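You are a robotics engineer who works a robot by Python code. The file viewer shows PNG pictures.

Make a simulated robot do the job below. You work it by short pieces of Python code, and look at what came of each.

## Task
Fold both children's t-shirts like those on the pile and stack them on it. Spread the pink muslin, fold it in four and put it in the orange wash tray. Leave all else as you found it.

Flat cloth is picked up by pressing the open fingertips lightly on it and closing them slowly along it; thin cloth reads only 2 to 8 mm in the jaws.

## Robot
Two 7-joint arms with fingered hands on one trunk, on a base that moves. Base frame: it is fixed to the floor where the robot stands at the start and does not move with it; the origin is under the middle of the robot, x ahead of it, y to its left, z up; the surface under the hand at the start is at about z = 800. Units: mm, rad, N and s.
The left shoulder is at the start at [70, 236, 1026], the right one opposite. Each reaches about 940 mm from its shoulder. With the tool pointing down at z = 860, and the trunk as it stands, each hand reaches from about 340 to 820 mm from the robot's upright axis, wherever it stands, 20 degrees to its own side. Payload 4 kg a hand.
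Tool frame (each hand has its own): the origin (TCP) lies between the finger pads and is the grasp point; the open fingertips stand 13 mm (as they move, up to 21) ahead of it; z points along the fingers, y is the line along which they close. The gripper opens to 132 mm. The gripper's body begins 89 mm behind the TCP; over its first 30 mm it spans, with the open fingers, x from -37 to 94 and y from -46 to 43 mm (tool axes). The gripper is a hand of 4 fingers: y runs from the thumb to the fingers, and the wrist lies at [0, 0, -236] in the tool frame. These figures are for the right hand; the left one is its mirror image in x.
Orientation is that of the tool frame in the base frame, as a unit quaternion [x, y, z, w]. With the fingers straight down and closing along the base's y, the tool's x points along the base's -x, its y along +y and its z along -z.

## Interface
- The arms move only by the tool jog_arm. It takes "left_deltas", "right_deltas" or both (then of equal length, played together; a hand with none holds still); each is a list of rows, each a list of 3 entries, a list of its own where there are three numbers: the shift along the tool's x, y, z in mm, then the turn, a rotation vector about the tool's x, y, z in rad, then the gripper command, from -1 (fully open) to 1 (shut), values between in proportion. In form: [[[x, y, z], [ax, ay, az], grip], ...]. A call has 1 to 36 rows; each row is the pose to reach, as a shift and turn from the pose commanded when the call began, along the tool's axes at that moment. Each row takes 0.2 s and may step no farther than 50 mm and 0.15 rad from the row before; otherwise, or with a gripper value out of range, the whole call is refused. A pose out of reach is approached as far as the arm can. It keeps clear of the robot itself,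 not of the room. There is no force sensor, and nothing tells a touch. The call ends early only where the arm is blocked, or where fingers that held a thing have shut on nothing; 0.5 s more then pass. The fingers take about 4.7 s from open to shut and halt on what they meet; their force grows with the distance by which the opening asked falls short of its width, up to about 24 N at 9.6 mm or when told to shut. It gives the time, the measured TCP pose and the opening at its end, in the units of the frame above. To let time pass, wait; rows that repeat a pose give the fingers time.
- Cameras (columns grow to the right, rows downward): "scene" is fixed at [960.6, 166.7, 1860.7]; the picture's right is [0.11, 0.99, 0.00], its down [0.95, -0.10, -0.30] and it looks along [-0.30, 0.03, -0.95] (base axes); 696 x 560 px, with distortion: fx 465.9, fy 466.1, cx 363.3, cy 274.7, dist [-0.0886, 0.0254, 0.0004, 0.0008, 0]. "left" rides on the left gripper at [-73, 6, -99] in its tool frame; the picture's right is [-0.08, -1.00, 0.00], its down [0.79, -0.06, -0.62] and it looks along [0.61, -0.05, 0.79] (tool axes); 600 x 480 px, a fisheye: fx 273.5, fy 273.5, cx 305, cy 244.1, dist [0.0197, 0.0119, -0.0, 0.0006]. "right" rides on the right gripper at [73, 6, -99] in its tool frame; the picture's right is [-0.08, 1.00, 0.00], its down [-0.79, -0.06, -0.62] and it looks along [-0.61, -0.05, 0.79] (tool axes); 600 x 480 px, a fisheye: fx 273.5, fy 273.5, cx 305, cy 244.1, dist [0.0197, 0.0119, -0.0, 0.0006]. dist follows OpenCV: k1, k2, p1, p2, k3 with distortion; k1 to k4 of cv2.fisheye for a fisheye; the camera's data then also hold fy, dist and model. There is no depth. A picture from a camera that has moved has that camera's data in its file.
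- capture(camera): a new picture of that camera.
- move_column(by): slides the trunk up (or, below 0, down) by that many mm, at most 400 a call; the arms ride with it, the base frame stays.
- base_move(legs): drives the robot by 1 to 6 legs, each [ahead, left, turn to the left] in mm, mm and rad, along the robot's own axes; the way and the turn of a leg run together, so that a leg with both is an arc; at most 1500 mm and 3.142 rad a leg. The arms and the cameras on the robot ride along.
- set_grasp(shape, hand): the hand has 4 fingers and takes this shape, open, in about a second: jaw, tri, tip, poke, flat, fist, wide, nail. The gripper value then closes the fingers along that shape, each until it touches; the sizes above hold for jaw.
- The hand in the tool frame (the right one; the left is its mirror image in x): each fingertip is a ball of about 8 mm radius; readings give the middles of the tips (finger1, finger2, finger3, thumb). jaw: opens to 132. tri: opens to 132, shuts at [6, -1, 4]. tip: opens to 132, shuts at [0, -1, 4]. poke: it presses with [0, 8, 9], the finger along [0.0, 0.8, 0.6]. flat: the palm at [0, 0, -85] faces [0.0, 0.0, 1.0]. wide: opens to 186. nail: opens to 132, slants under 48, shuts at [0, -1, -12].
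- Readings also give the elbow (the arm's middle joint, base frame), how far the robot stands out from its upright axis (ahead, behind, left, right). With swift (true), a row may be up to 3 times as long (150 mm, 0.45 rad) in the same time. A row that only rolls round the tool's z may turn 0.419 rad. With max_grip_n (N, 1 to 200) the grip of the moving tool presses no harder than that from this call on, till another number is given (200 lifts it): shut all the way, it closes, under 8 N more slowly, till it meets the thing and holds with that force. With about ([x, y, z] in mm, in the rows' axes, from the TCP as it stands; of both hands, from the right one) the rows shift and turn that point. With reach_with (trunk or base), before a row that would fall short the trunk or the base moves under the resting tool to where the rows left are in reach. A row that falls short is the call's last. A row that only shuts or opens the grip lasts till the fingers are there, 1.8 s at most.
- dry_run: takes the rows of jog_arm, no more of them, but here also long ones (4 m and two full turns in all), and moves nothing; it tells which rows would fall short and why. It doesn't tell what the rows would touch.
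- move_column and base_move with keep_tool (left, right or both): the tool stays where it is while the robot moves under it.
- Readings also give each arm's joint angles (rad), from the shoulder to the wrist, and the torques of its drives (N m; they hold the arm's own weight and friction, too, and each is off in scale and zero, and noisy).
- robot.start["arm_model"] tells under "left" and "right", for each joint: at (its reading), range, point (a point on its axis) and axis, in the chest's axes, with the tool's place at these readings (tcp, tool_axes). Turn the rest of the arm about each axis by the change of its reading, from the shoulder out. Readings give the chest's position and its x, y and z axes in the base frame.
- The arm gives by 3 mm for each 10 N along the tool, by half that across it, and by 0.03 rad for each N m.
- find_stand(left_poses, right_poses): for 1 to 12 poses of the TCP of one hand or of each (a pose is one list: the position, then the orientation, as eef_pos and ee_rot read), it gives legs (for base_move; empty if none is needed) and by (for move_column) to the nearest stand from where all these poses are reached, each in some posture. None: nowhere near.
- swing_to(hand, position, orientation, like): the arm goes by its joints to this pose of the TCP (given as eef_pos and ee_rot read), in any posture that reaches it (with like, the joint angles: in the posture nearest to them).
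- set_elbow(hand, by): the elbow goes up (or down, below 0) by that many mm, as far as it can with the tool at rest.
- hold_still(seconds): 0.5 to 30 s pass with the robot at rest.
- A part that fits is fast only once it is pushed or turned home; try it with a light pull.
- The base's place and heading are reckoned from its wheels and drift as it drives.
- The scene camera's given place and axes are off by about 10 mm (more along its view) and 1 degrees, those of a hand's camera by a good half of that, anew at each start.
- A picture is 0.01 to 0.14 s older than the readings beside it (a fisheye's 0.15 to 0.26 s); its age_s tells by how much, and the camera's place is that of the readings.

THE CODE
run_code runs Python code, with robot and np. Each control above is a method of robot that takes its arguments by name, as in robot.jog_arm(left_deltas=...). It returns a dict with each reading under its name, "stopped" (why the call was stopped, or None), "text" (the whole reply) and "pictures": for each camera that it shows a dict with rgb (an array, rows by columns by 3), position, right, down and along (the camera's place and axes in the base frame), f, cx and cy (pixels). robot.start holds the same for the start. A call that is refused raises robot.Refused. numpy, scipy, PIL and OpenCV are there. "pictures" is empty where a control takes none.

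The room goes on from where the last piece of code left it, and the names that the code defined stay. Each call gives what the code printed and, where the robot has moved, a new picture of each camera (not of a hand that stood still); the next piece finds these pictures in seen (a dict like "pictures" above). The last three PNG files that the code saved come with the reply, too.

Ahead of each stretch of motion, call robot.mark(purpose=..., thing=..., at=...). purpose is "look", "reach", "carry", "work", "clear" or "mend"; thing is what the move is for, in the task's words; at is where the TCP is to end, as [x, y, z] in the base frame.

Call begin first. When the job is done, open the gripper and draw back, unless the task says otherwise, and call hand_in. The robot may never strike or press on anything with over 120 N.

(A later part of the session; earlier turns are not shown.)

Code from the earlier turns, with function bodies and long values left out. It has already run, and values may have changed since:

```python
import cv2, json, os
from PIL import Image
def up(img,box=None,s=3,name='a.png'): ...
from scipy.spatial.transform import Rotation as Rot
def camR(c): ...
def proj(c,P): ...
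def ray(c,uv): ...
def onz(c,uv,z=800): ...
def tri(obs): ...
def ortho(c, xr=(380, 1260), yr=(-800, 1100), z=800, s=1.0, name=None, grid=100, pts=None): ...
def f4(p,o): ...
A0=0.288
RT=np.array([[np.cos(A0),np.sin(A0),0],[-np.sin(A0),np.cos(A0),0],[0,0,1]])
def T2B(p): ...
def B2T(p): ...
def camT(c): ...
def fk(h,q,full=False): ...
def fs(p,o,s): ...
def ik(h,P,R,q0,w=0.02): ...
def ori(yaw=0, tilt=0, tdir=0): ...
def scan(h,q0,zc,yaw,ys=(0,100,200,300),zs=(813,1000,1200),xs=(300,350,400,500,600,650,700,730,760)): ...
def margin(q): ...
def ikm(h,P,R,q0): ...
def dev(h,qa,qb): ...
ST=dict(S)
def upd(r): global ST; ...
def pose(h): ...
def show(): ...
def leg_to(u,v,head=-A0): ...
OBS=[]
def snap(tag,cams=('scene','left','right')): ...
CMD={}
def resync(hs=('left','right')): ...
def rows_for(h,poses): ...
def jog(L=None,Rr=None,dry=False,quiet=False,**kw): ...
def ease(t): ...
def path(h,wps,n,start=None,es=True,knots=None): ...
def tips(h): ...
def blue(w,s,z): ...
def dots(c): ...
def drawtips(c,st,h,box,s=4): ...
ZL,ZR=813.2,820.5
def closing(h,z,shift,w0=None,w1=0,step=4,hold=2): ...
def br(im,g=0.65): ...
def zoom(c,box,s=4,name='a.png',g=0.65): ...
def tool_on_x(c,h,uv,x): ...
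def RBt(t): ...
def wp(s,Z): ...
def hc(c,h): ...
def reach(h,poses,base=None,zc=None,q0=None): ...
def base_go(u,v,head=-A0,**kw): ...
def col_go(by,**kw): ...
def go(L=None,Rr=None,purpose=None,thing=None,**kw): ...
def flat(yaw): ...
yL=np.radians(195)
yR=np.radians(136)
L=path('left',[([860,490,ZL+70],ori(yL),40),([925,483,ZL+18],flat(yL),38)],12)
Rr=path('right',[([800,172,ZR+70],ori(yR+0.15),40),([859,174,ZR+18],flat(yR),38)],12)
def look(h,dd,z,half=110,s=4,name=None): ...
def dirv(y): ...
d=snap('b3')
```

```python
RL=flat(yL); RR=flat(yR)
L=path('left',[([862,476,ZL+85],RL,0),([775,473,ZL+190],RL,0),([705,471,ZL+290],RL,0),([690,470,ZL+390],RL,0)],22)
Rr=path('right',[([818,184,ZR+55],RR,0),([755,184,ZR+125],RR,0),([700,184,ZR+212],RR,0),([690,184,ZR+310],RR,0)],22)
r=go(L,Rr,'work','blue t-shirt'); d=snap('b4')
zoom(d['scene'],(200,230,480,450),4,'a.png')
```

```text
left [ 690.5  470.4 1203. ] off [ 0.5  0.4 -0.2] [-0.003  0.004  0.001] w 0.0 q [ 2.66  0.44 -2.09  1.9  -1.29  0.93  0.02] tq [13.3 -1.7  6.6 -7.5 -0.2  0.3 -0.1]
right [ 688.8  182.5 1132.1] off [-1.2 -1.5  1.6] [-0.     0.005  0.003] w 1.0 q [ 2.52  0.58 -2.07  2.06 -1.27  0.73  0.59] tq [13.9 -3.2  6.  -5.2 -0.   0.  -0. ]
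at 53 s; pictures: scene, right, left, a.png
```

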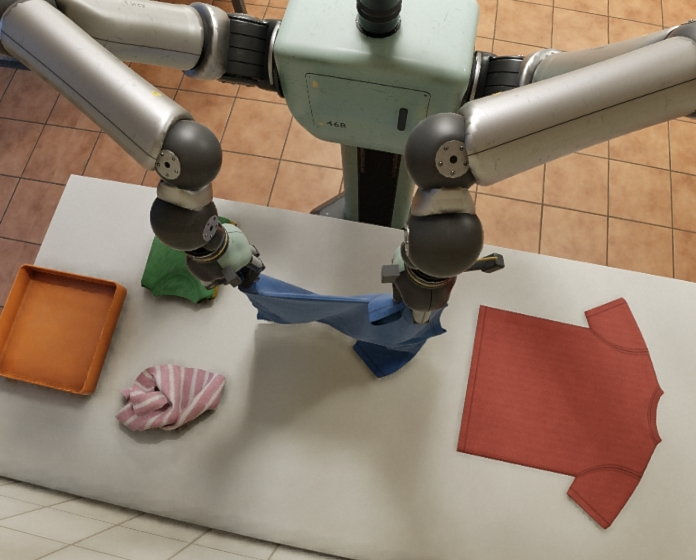

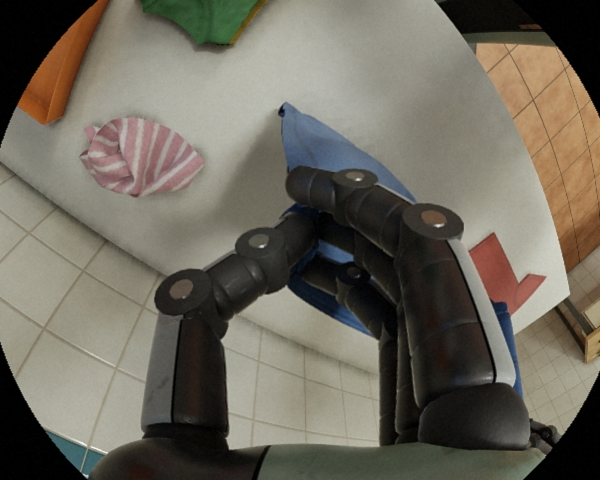

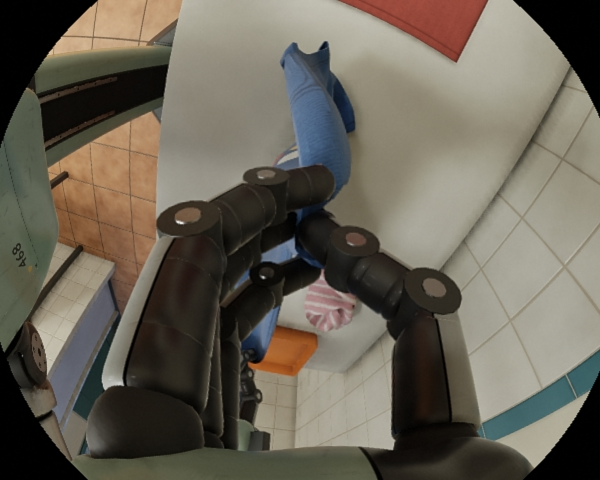

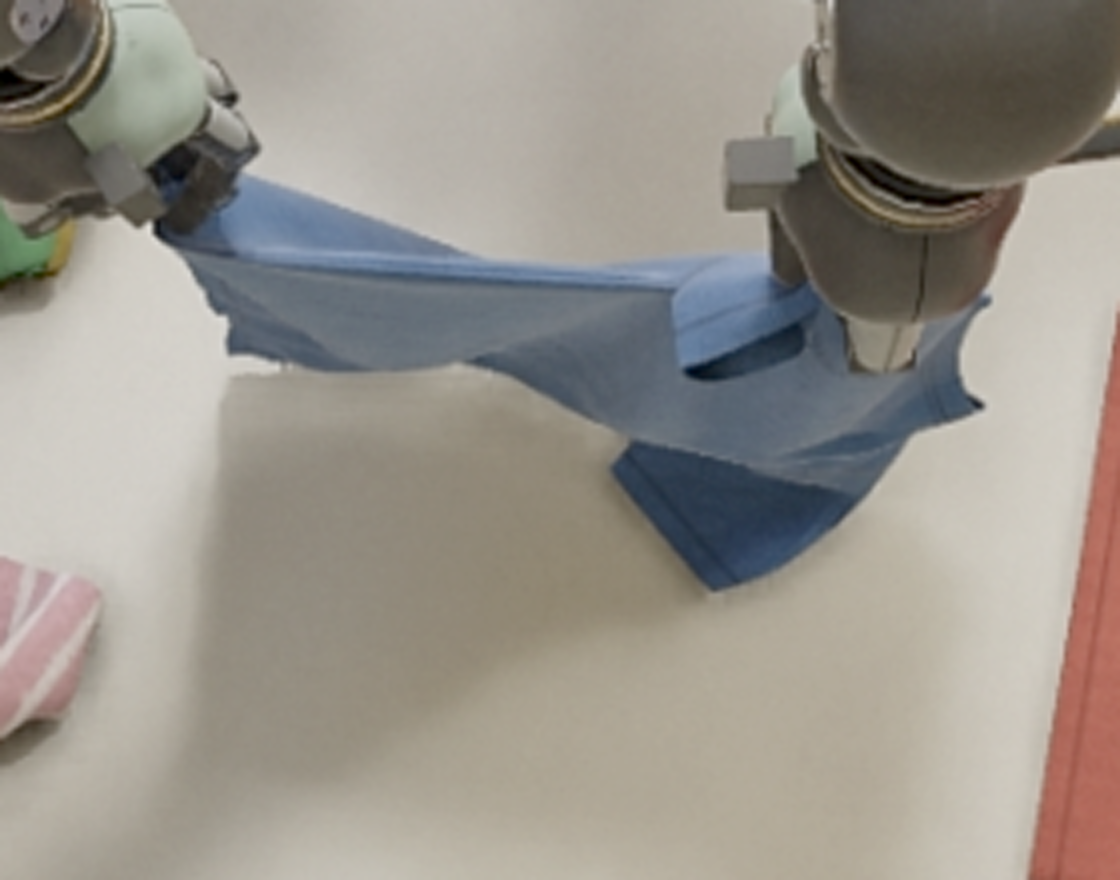

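```python
Image.fromarray(np.vstack([cv2.resize(br(d[h]['rgb'][130:330,200:420],0.55),None,fx=4,fy=4,interpolation=cv2.INTER_CUBIC) for h in('left','right')])).save('a.png')
print(tips('left'),tips('right'))
print(onz(camT(d['scene']),[(379,377),(353,347),(257.5,318)],803))
def T_(R,t): return Rot.from_rotvec([0,-t,0]).as_matrix()@R   # swing the fingertips away from the robot by t
print(T_(RL,0.4)[:,2])
for t in(0.2,0.4):
  reach('left',[([790,470,ZL+480],T_(RL,t)),([850,470,ZL+480],T_(RL,t))])
  reach('right',[([790,184,ZR+400],T_(RR,t)),([850,184,ZR+400],T_(RR,t))])
```

```text
[[-23.2   0.5   1.8]
 [ -0.3  12.5   7. ]
 [ 23.    0.2   1.2]
 [  0.1  -3.9   1.3]] [[ 23.    1.7   2.8]
 [  0.2  12.4   6.3]
 [-22.8   3.3   3.4]
 [ -0.1  -5.1   0.7]]
[[776.90776536 450.53856676 803.        ]
 [721.29476226 380.8666009  803.        ]
 [695.8194134  149.9104022  803.        ]]
[ 0.37692511 -0.00362335 -0.92623665]
left [(0.0, 0.22), (0.0, 0.09)]
right [(0.0, 0.23), (0.0, 0.25)]
left [(0.0, 0.22), (0.0, 0.24)]
right [(0.0, 0.23), (0.0, 0.25)]
at 53 s; pictures: a.png
```

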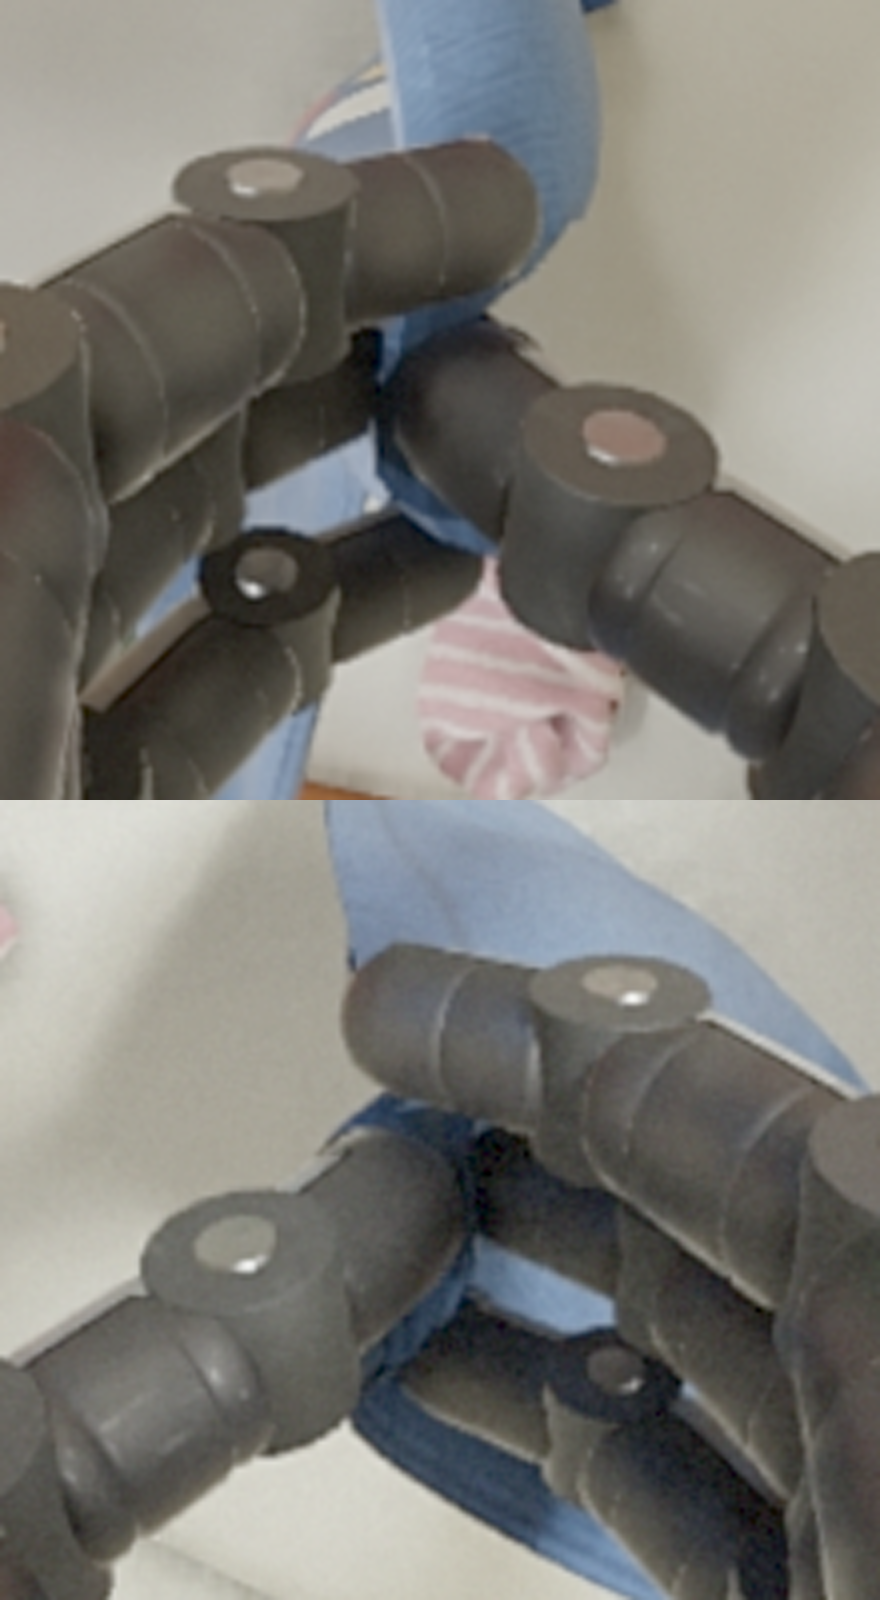

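```python
L=path('left',[([740,470,ZL+445],T_(RL,.12),0),([800,470,ZL+482],T_(RL,.27),0),([865,470,ZL+482],T_(RL,.38),0)],11)
Rr=path('right',[([740,182,ZR+365],T_(RR,.12),0),([800,180,ZR+400],T_(RR,.27),0),([865,180,ZR+400],T_(RR,.38),0)],11)
sL=L[-1]; sR=Rr[-1]
L+=path('left',[([835,470,ZL+445],T_(RL,.33),0),([625,470,ZL+245],RL,0)],19,start=sL)
Rr+=path('right',[([835,180,ZR+363],T_(RR,.33),0),([625,180,ZR+165],RR,0)],19,start=sR)
r=go(L,Rr,'work','blue t-shirt'); d=snap('b5')
ortho(camT(d['scene']),xr=(450,950),yr=(50,700),s=2,name='a.png',z=803)
```

```text
left [ 625.3  470.2 1058.8] off [0.3 0.2 0.6] [-0.003  0.007  0.001] w 0.0 q [ 2.46  0.56 -2.05  2.33 -1.07  0.57  0.42] tq [11.9 -3.2  7.3 -5.3 -0.1  0.3 -0.1]
right [624.2 178.3 986.8] off [-0.8 -1.7  1.3] [-0.001  0.002  0.003] w 0.0 q [ 2.31  0.64 -2.15  2.4  -1.07  0.33  0.87] tq [14.3 -2.2  6.1 -2.6 -0.   0.2 -0.1]
at 61 s; pictures: scene, right, left, a.png
```

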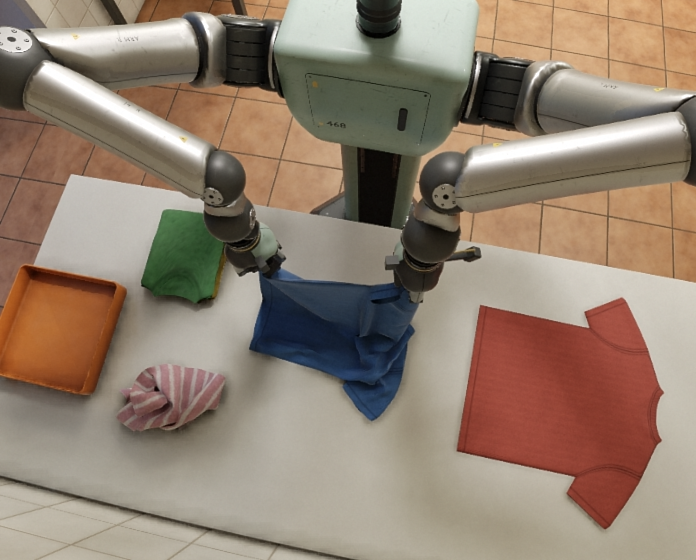

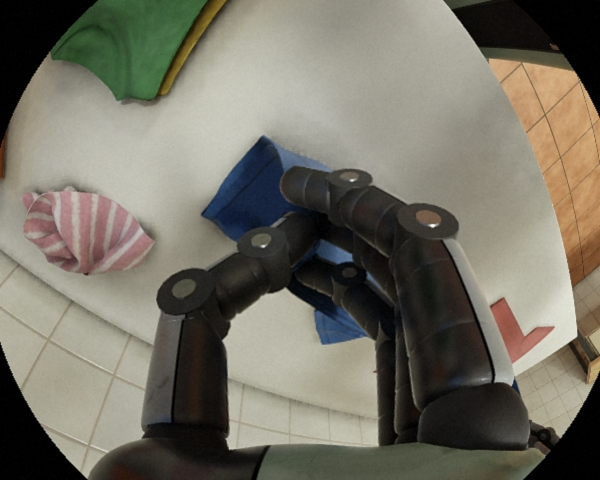

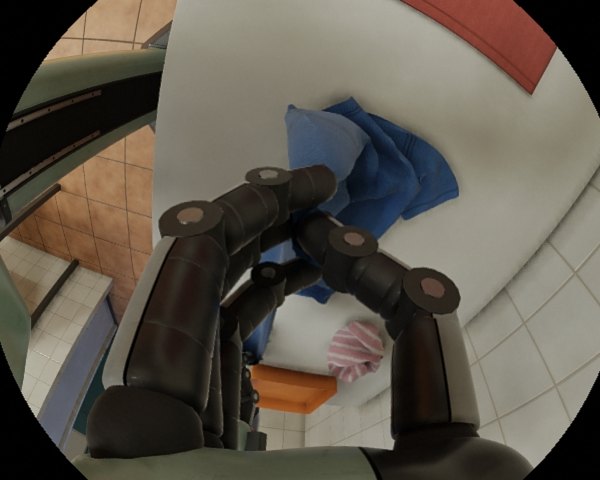

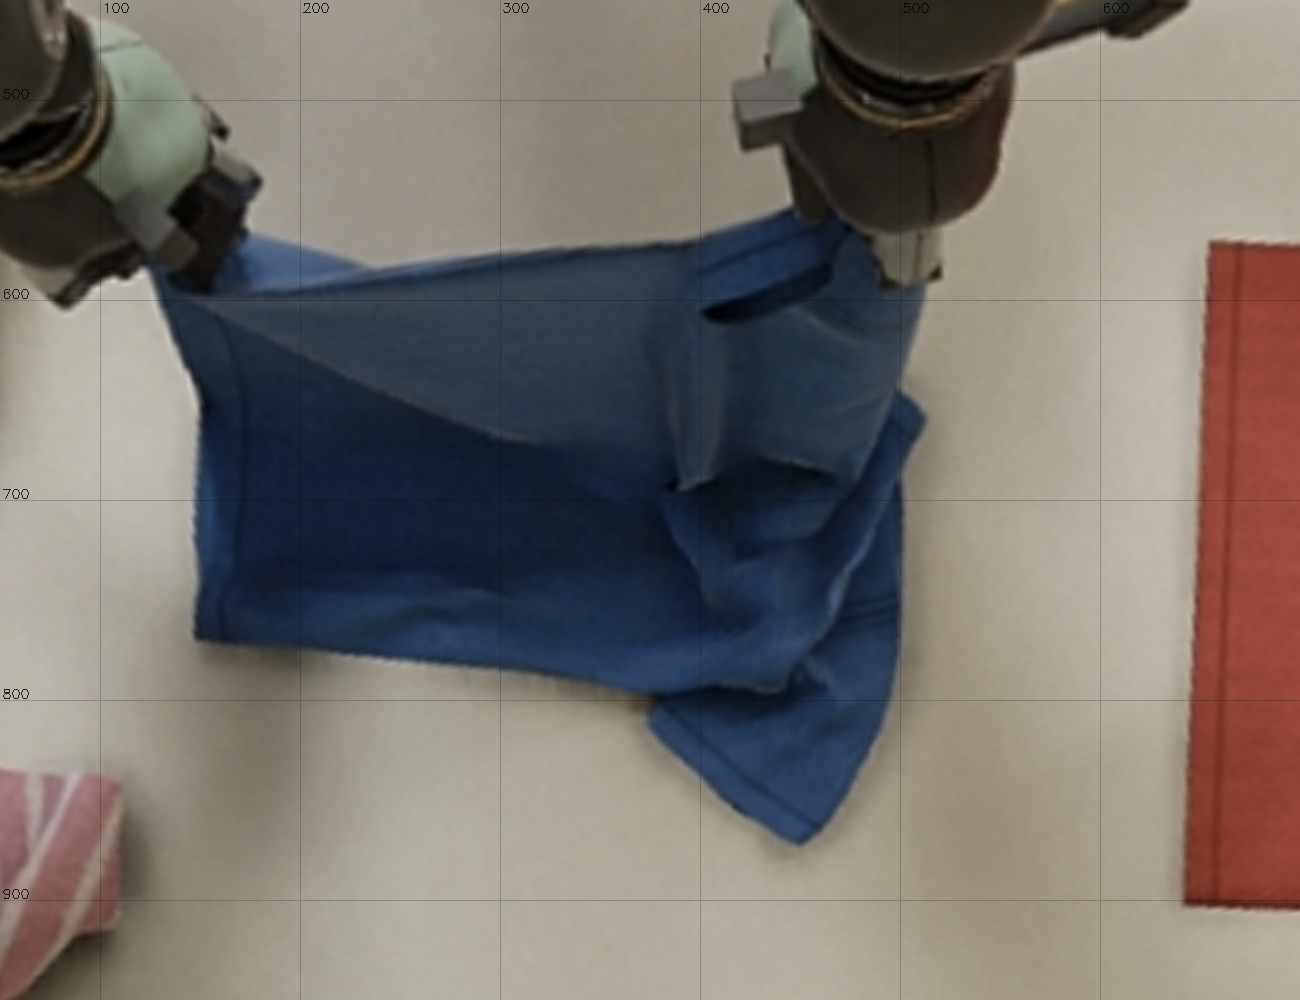

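```python
zoom(d['left'],(270,80,480,260),6,'a.png',0.55); zoom(d['scene'],(240,260,440,430),6,'b.png',0.55)
```

```text
at 61 s; pictures: a.png, b.png
```

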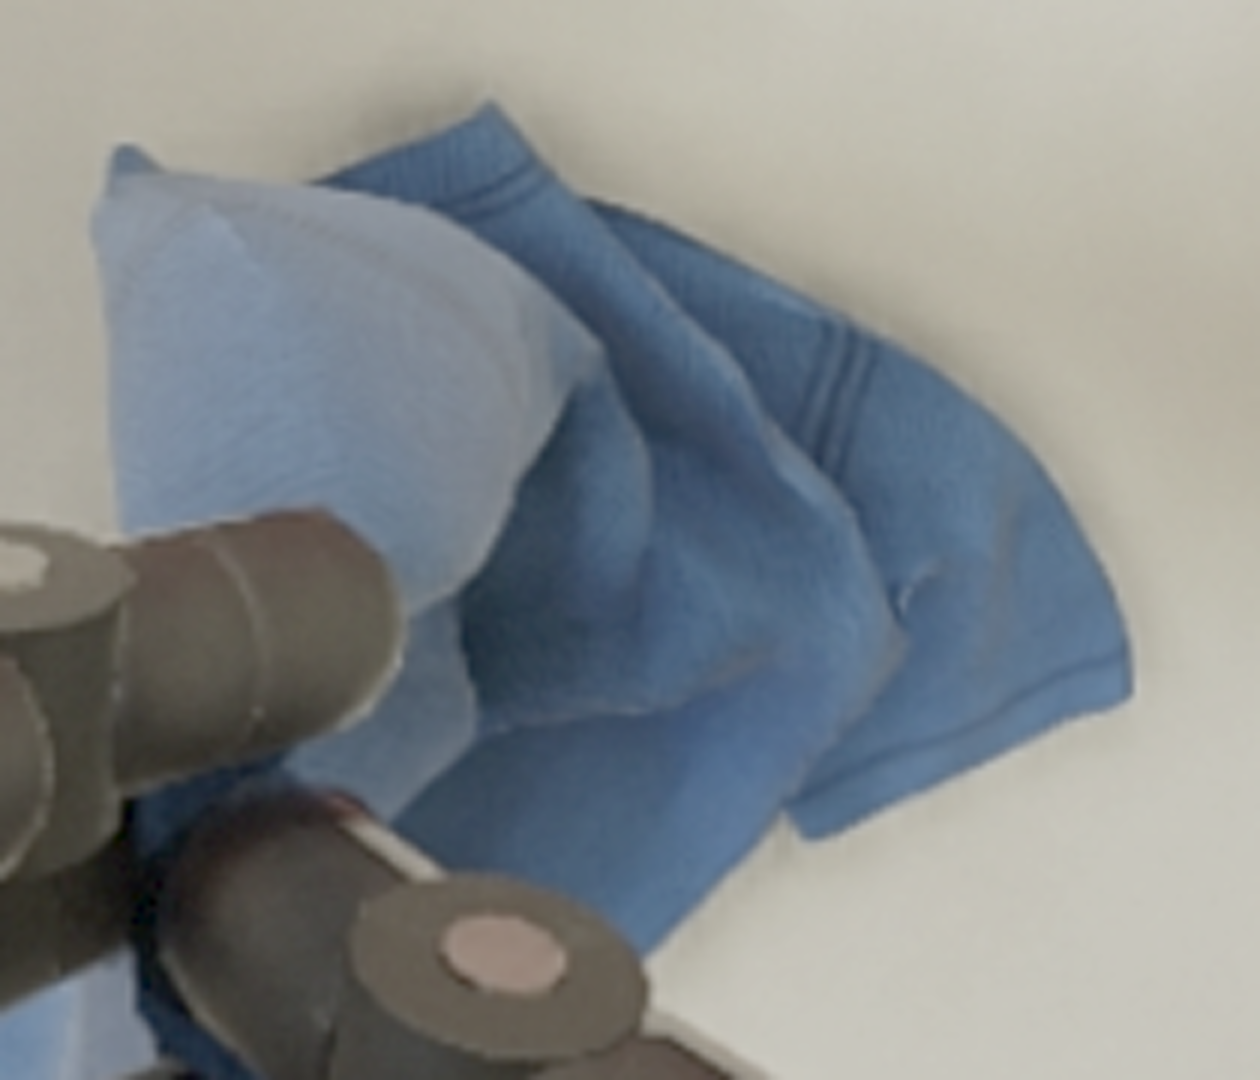

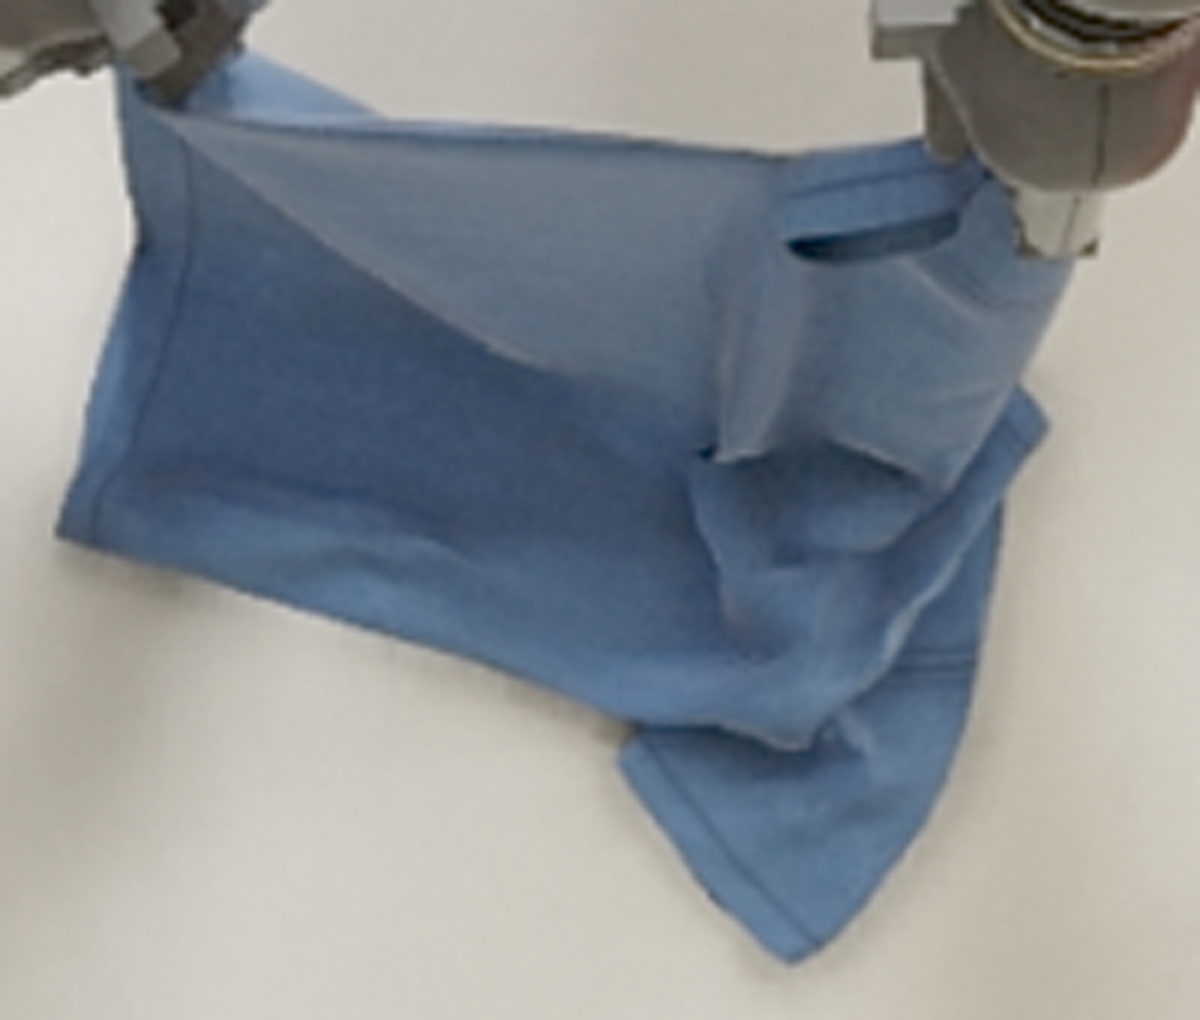

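```python
robot.mark(purpose='work',thing='blue t-shirt',at=T2B([515,180,ZR+50]).tolist())
base_go(145,343,keep_tool='both')
L=path('left',[([525,478,ZL+140],RL,0)],10)
Rr=path('right',[([508,184,ZR+50],RR,0)],10)
r=go(L,Rr,'work','blue t-shirt'); d=snap('b6')
ortho({**camT(d['scene']),'rgb':br(d['scene']['rgb'],.7)},xr=(400,950),yr=(50,700),s=2,name='a.png',z=803)
```

```text
base [148.1 342.2   0. ] -0.002
left [524.5 477.1 954.1] off [-0.5 -0.9  0.9] [-0.003  0.004  0.006] w 0.0 q [ 2.23  0.52 -2.18  2.35 -1.    0.25  0.42] tq [13.7 -2.2  7.4 -3.7  0.   0.3 -0.1]
right [506.7 181.6 871.7] off [-1.3 -2.4  1.2] [ 0.     0.001 -0.001] w 0.0 q [ 1.93  0.6  -2.16  2.36 -1.09 -0.04  0.86] tq [15.2 -1.1  6.2  0.3 -0.   0.1 -0. ]
at 67 s; pictures: scene, right, left, a.png
```

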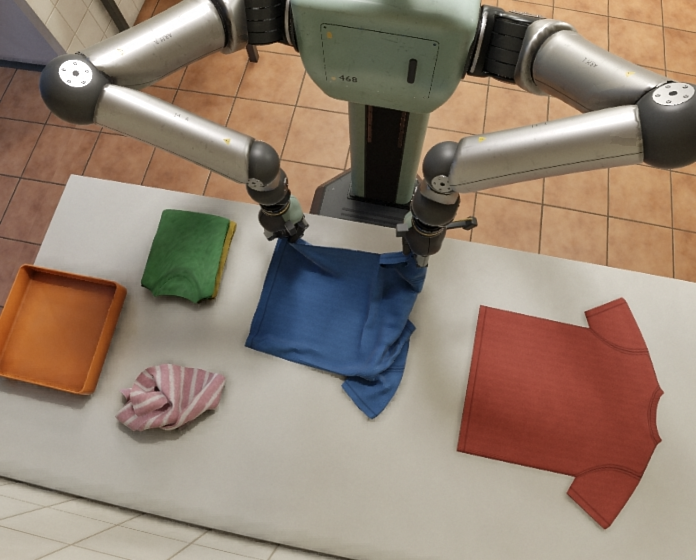

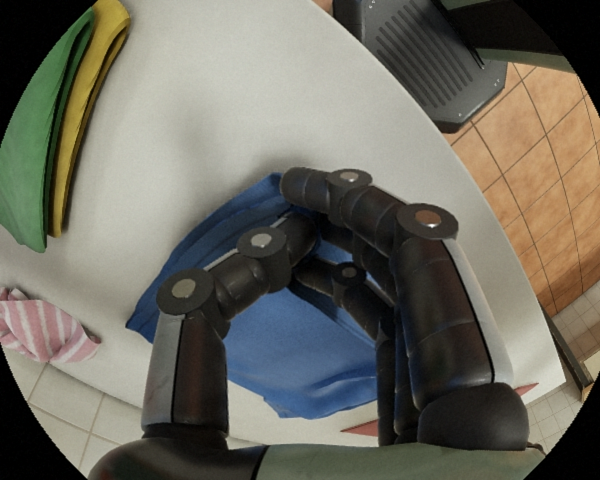

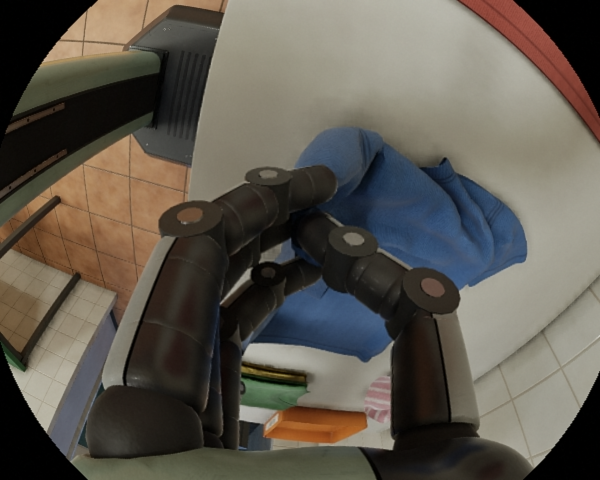

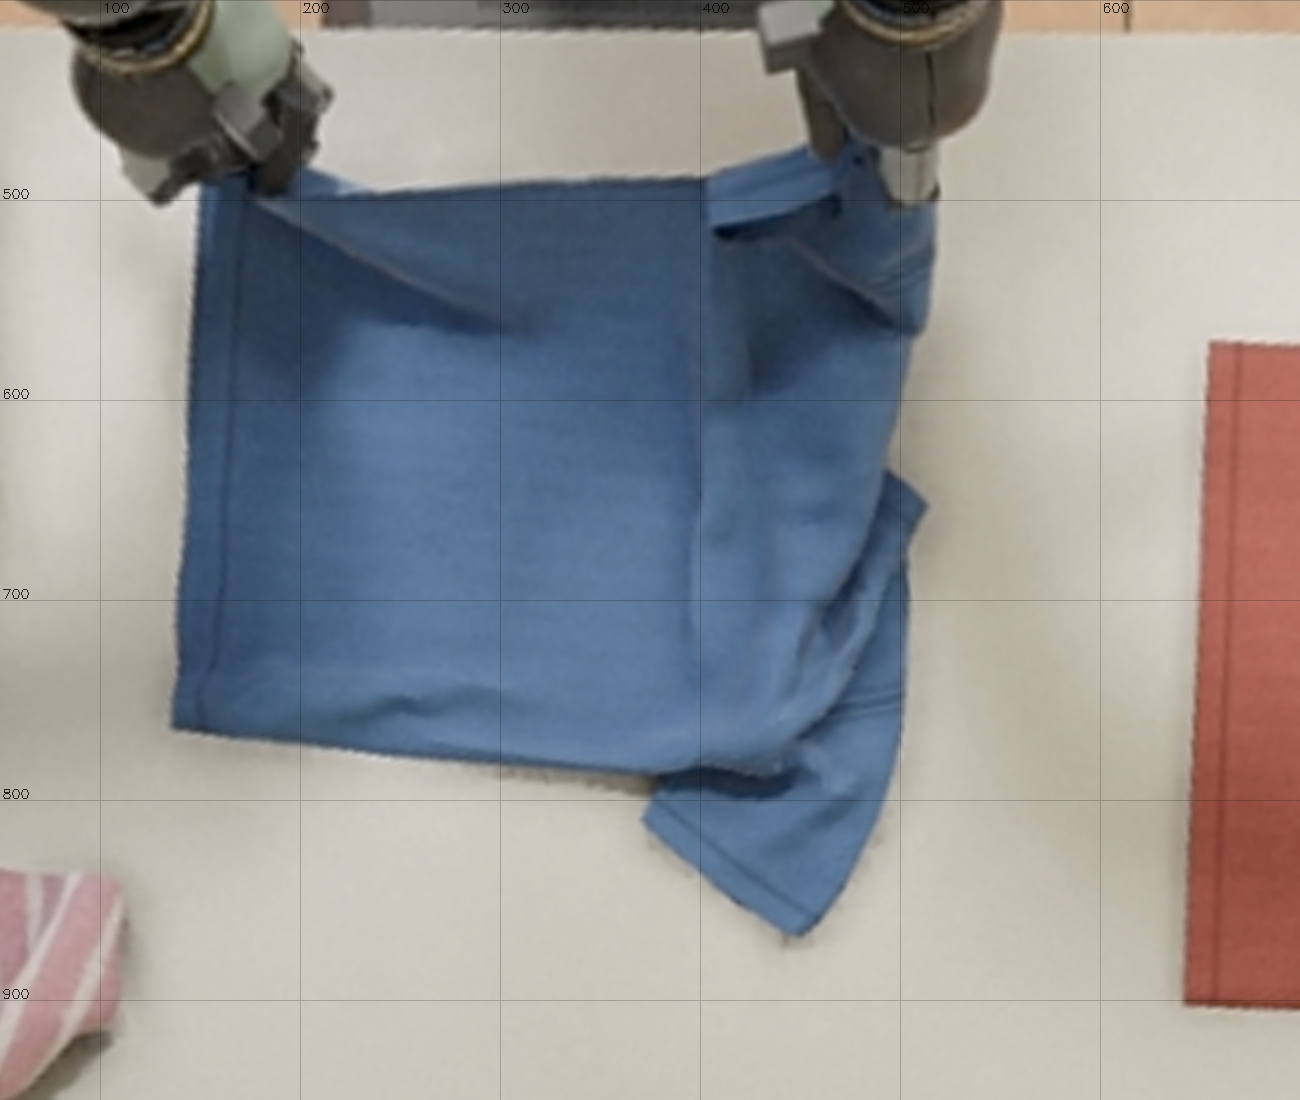

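```python
L=path('left',[([585,475,ZL+120],RL,0),([632,471,ZL+72],RL,0),([652,469,ZL+22],RL,0)],13)
Rr=path('right',[([524,185,ZR+42],RR,0),([540,186,ZR+25],RR,0),([547,187,ZR+5],RR,0)],13)
r=go(L,Rr,'work','blue t-shirt'); d=snap('b7')
def top(dd,xr=(400,950),yr=(50,700),z=806,name='a.png',s=2,pts=None,g=.7): ortho({**camT(dd['scene']),'rgb':br(dd['scene']['rgb'],g)},xr=xr,yr=yr,s=s,name=name,z=z,pts=pts)
top(d)
```

```text
left [651.2 467.7 836. ] off [-0.8 -1.3  0.8] [-0.002  0.006  0.001] w 0.0 q [ 1.85  0.39 -2.22  1.8  -0.99  0.15  0.06] tq [18.1 -1.1  9.2 -2.8  0.1  0.1 -0.1]
right [546.1 184.9 827.4] off [-0.9 -2.1  1.9] [-0.003  0.001 -0.001] w 0.0 q [ 1.82  0.56 -2.2   2.18 -1.04 -0.08  0.72] tq [16.8 -1.2  6.7  1.1  0.   0.   0. ]
at 70 s; pictures: scene, right, left, a.png
```

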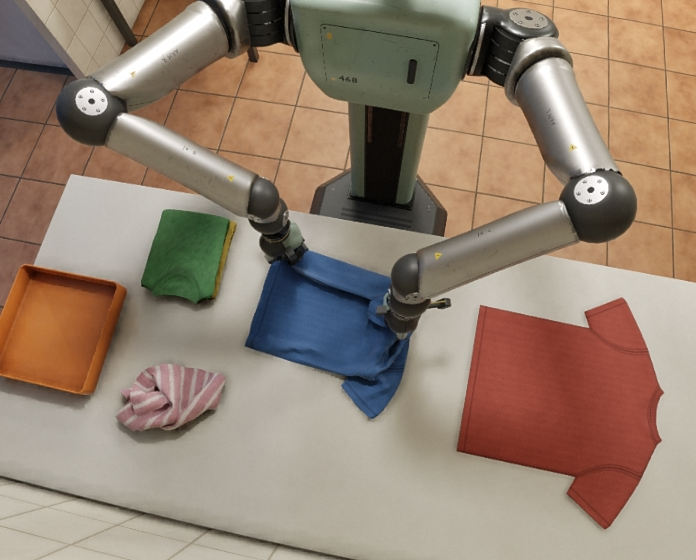

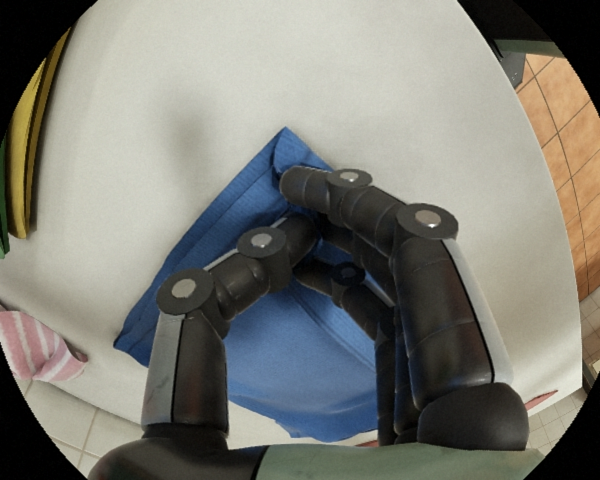

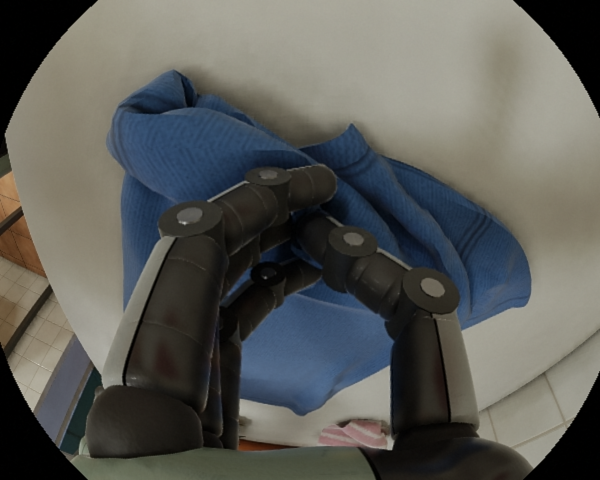

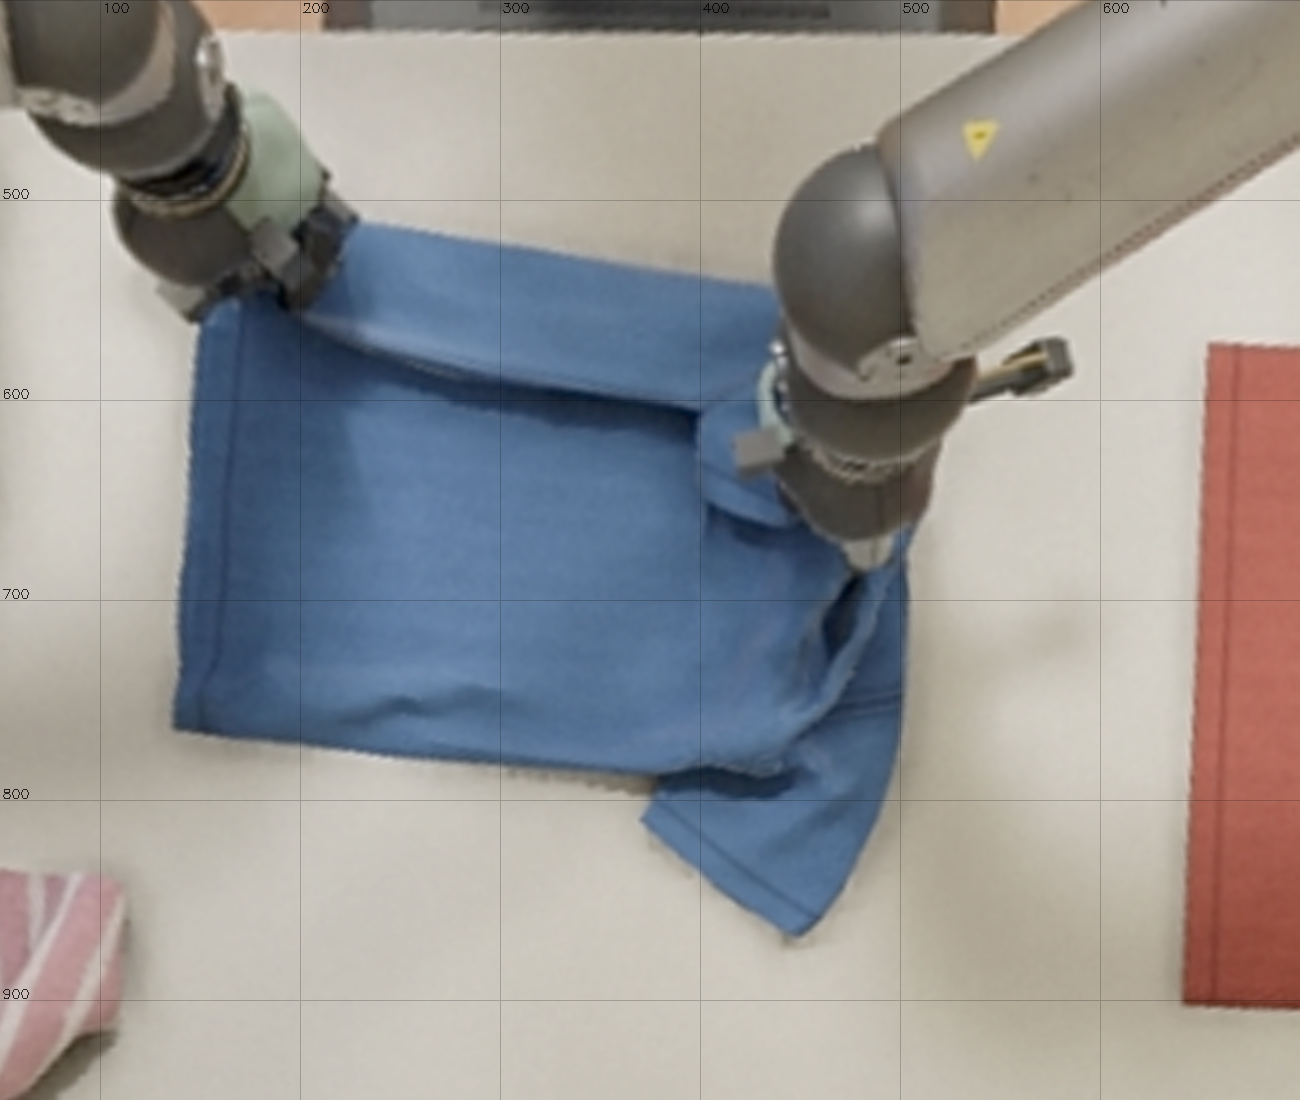

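```python
L=path('left',[([663,472,ZL+22],RL,36),([662,480,ZL+55],RL,38),([650,510,ZL+85],flat(np.radians(215)),38)],14,knots=[0,.5,.72,1],es=False)
r=go(L,None,'clear','blue t-shirt'); d=snap('b8')
top(d); zoom(d['left'],(120,40,520,340),3,'b.png',0.6)
```

```text
left [649.1 509.2 898.5] off [-0.9 -0.8  0.3] [-0.008  0.005  0.001] w 37.3 q [ 1.96  0.55 -2.17  1.9  -1.09  0.22  0.34] tq [17.6 -2.5  9.4 -3.4  0.1  0.3 -0.2]
at 74 s; pictures: scene, left, a.png, b.png
```

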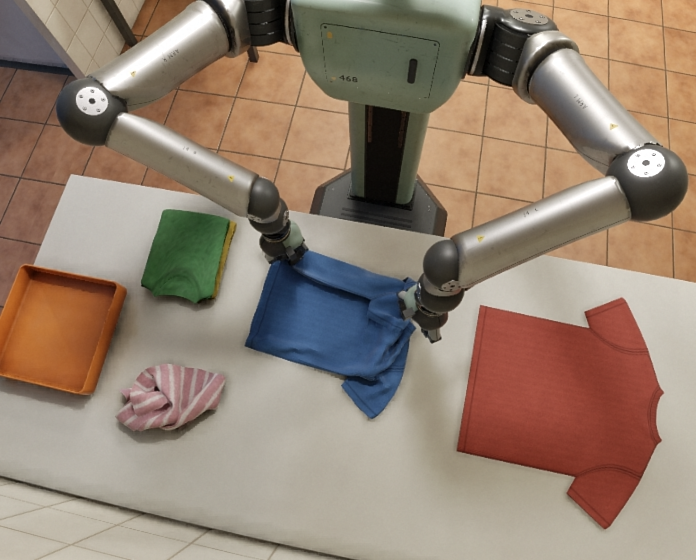

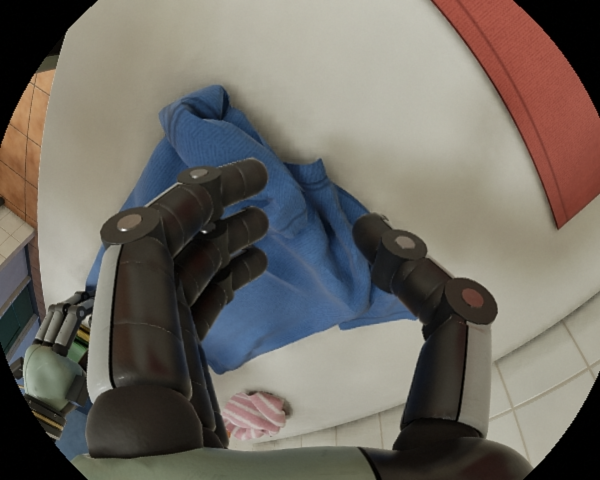

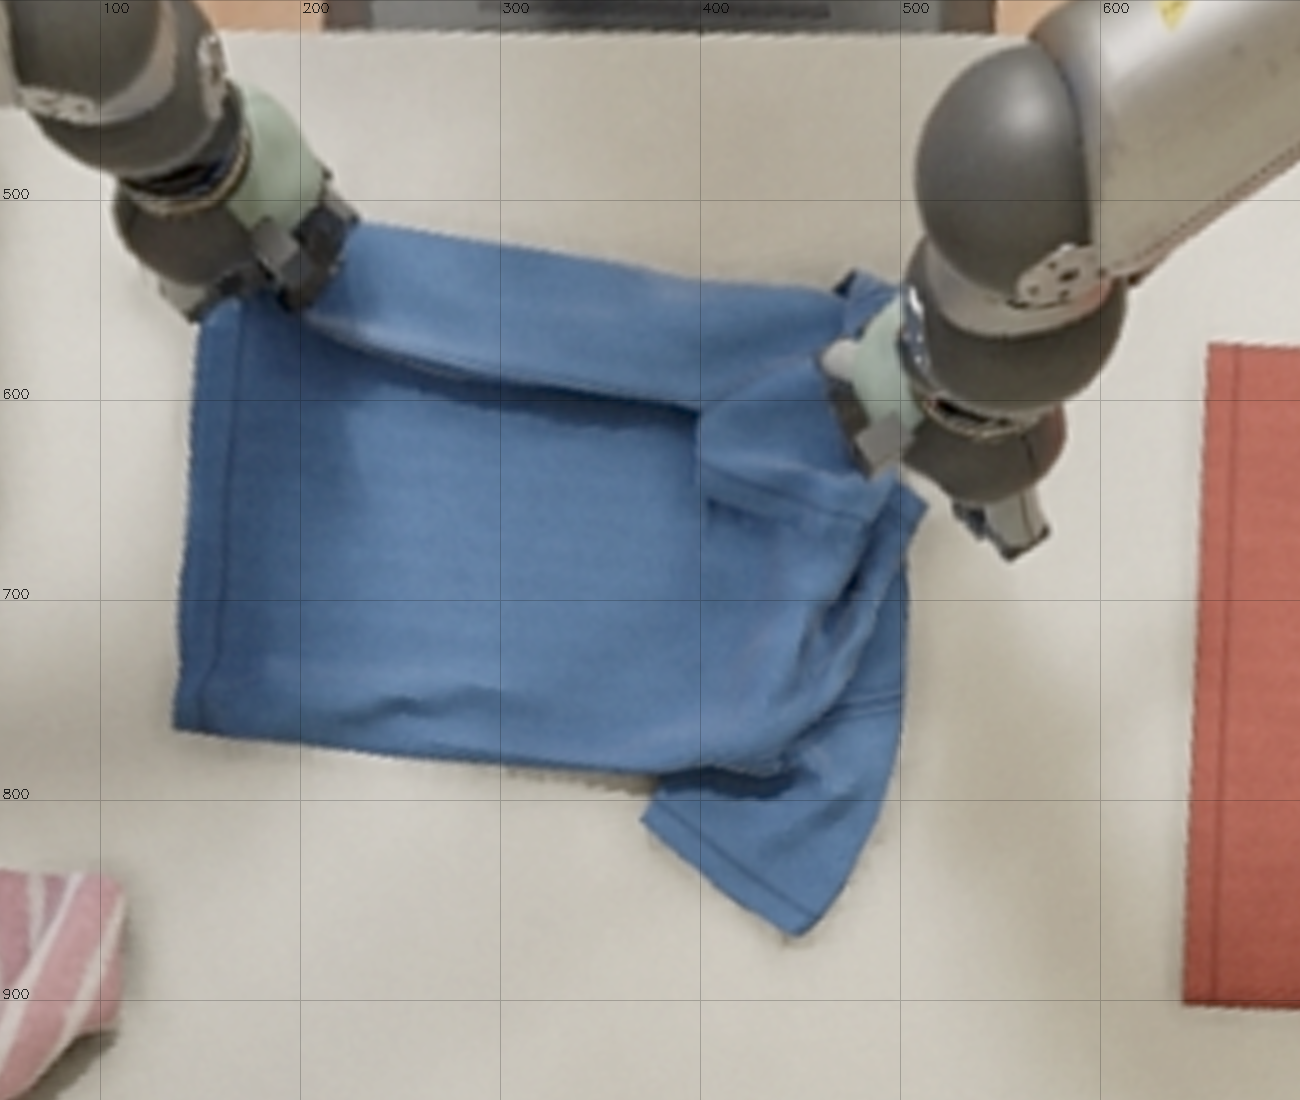

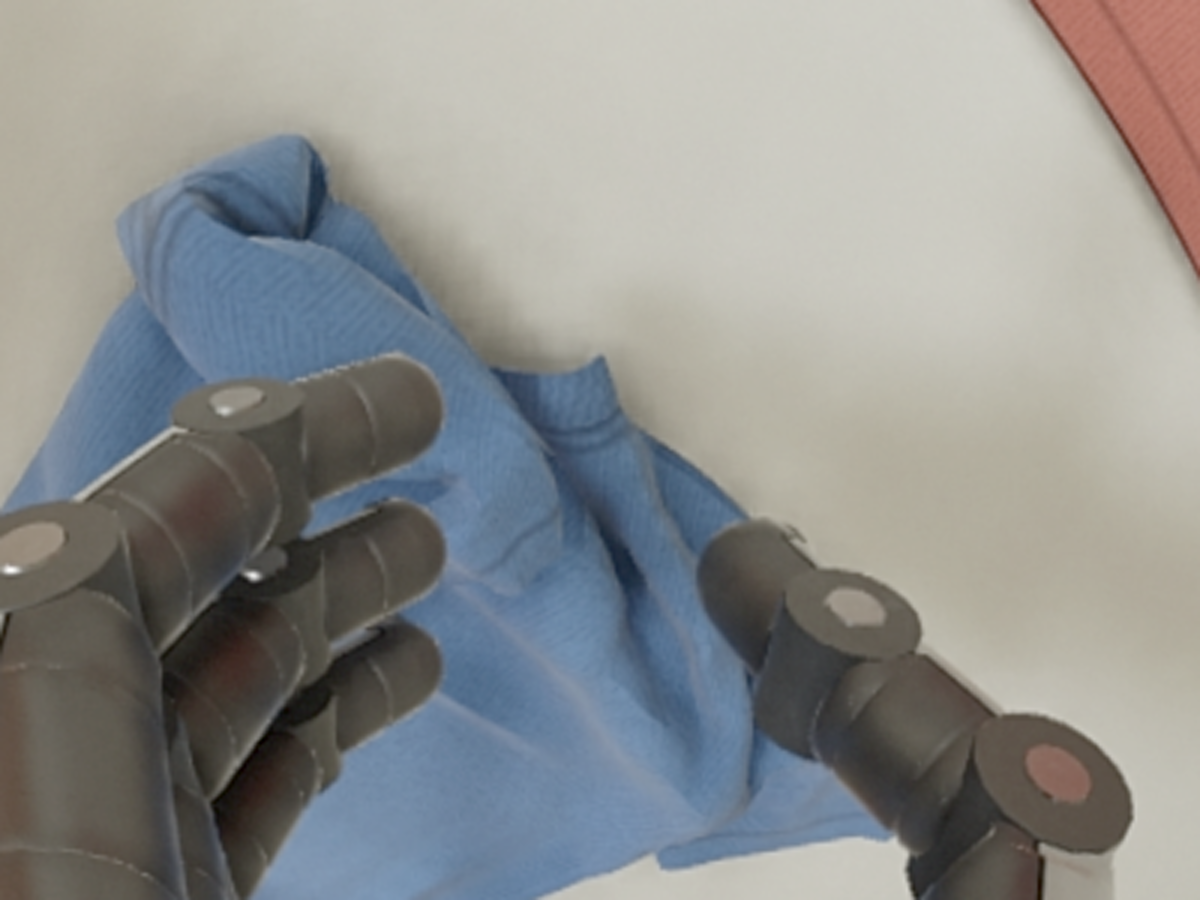

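```python
def ob(tag): return [o for o in OBS if o[0]==tag][-1][2]
print(tri([(hc(ob('b7')['left'],'left'),(352,123)),(hc(d['left'],'left'),(320.5,158)),(hc(ob('b6')['left'],'left'),(444.5,158))]))
print(tri([(hc(ob('b7')['left'],'left'),(174,69)),(hc(d['left'],'left'),(220,85))]))
look('left',d,808,half=130,s=4,name='a.png')
```

```text
(array([655.70884748, 514.49719108, 807.06645231]), [0.3, 1.2, 1.4])
(array([565.66083876, 514.43166139, 802.96852775]), [0.5, 0.5])
at 74 s; pictures: a.png
```

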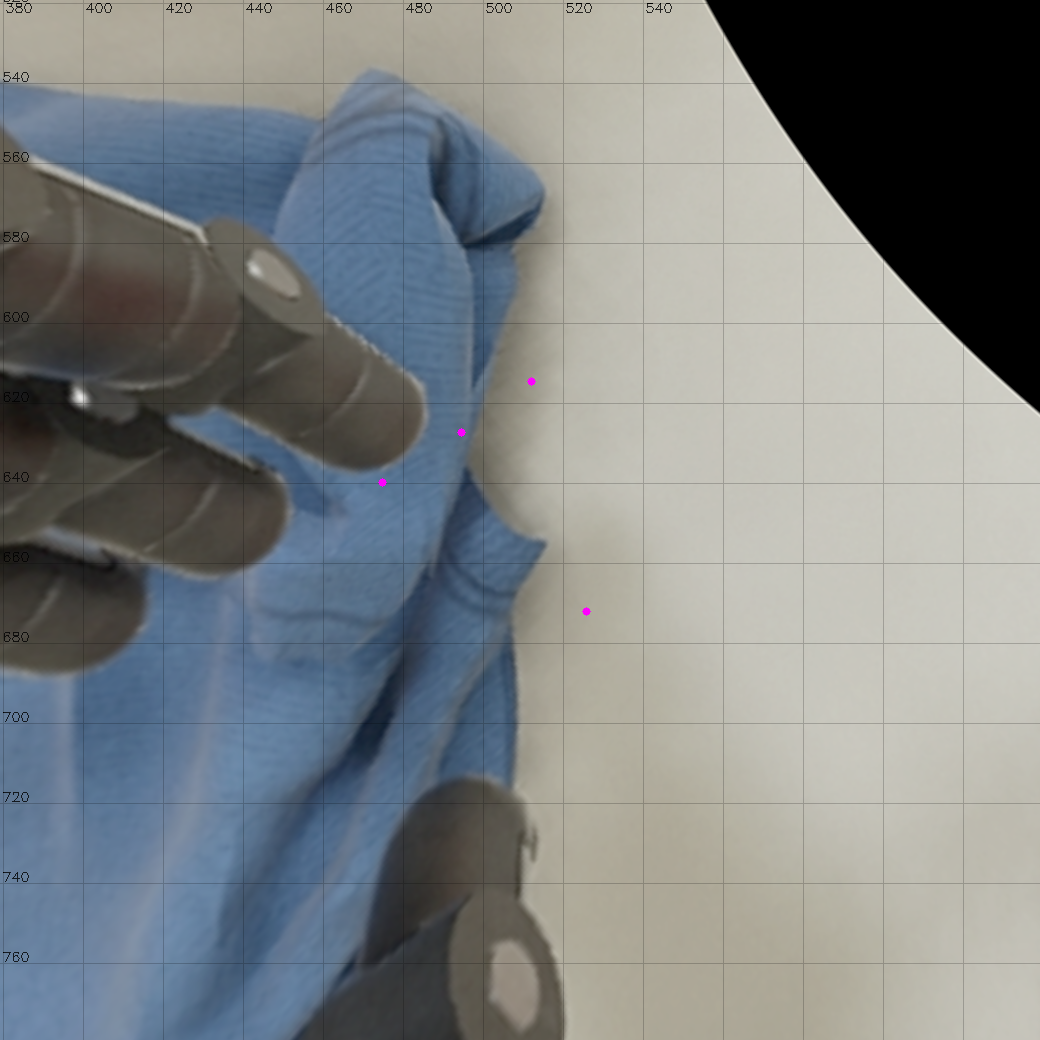

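```python
yT=np.radians(215); RTh=ori(yT,0.45,yT)
def thumb_at(p,R,w): return (np.array(p,float)-R@np.array([0,-(w/2+10),4]),R,w)
L=path('left',[thumb_at([666,509,845],RTh,76),thumb_at([663,504,806],RTh,76)],12,knots=[0,.68,1])
r=go(L,None,'mend','blue t-shirt'); print(tips('left')); d=snap('b9',('left',)); zoom(d['left'],(280,100,520,340),4,'b.png',0.6)
```

```text
left [628.3 479.8 833. ] off [-0.7 -0.4  2.5] [0.002 0.004 0.003] w 74.2 q [ 1.74  0.5  -2.19  1.57 -0.98  0.59  0.12] tq [17.9 -1.7  8.4 -2.   0.3  0.2 -0. ]
[[-22.9  46.5   4.5]
 [  0.1  45.9   5.1]
 [ 22.7  45.7   4.1]
 [ -0.1 -45.8   3.9]]
at 77 s; pictures: scene, left, b.png
```

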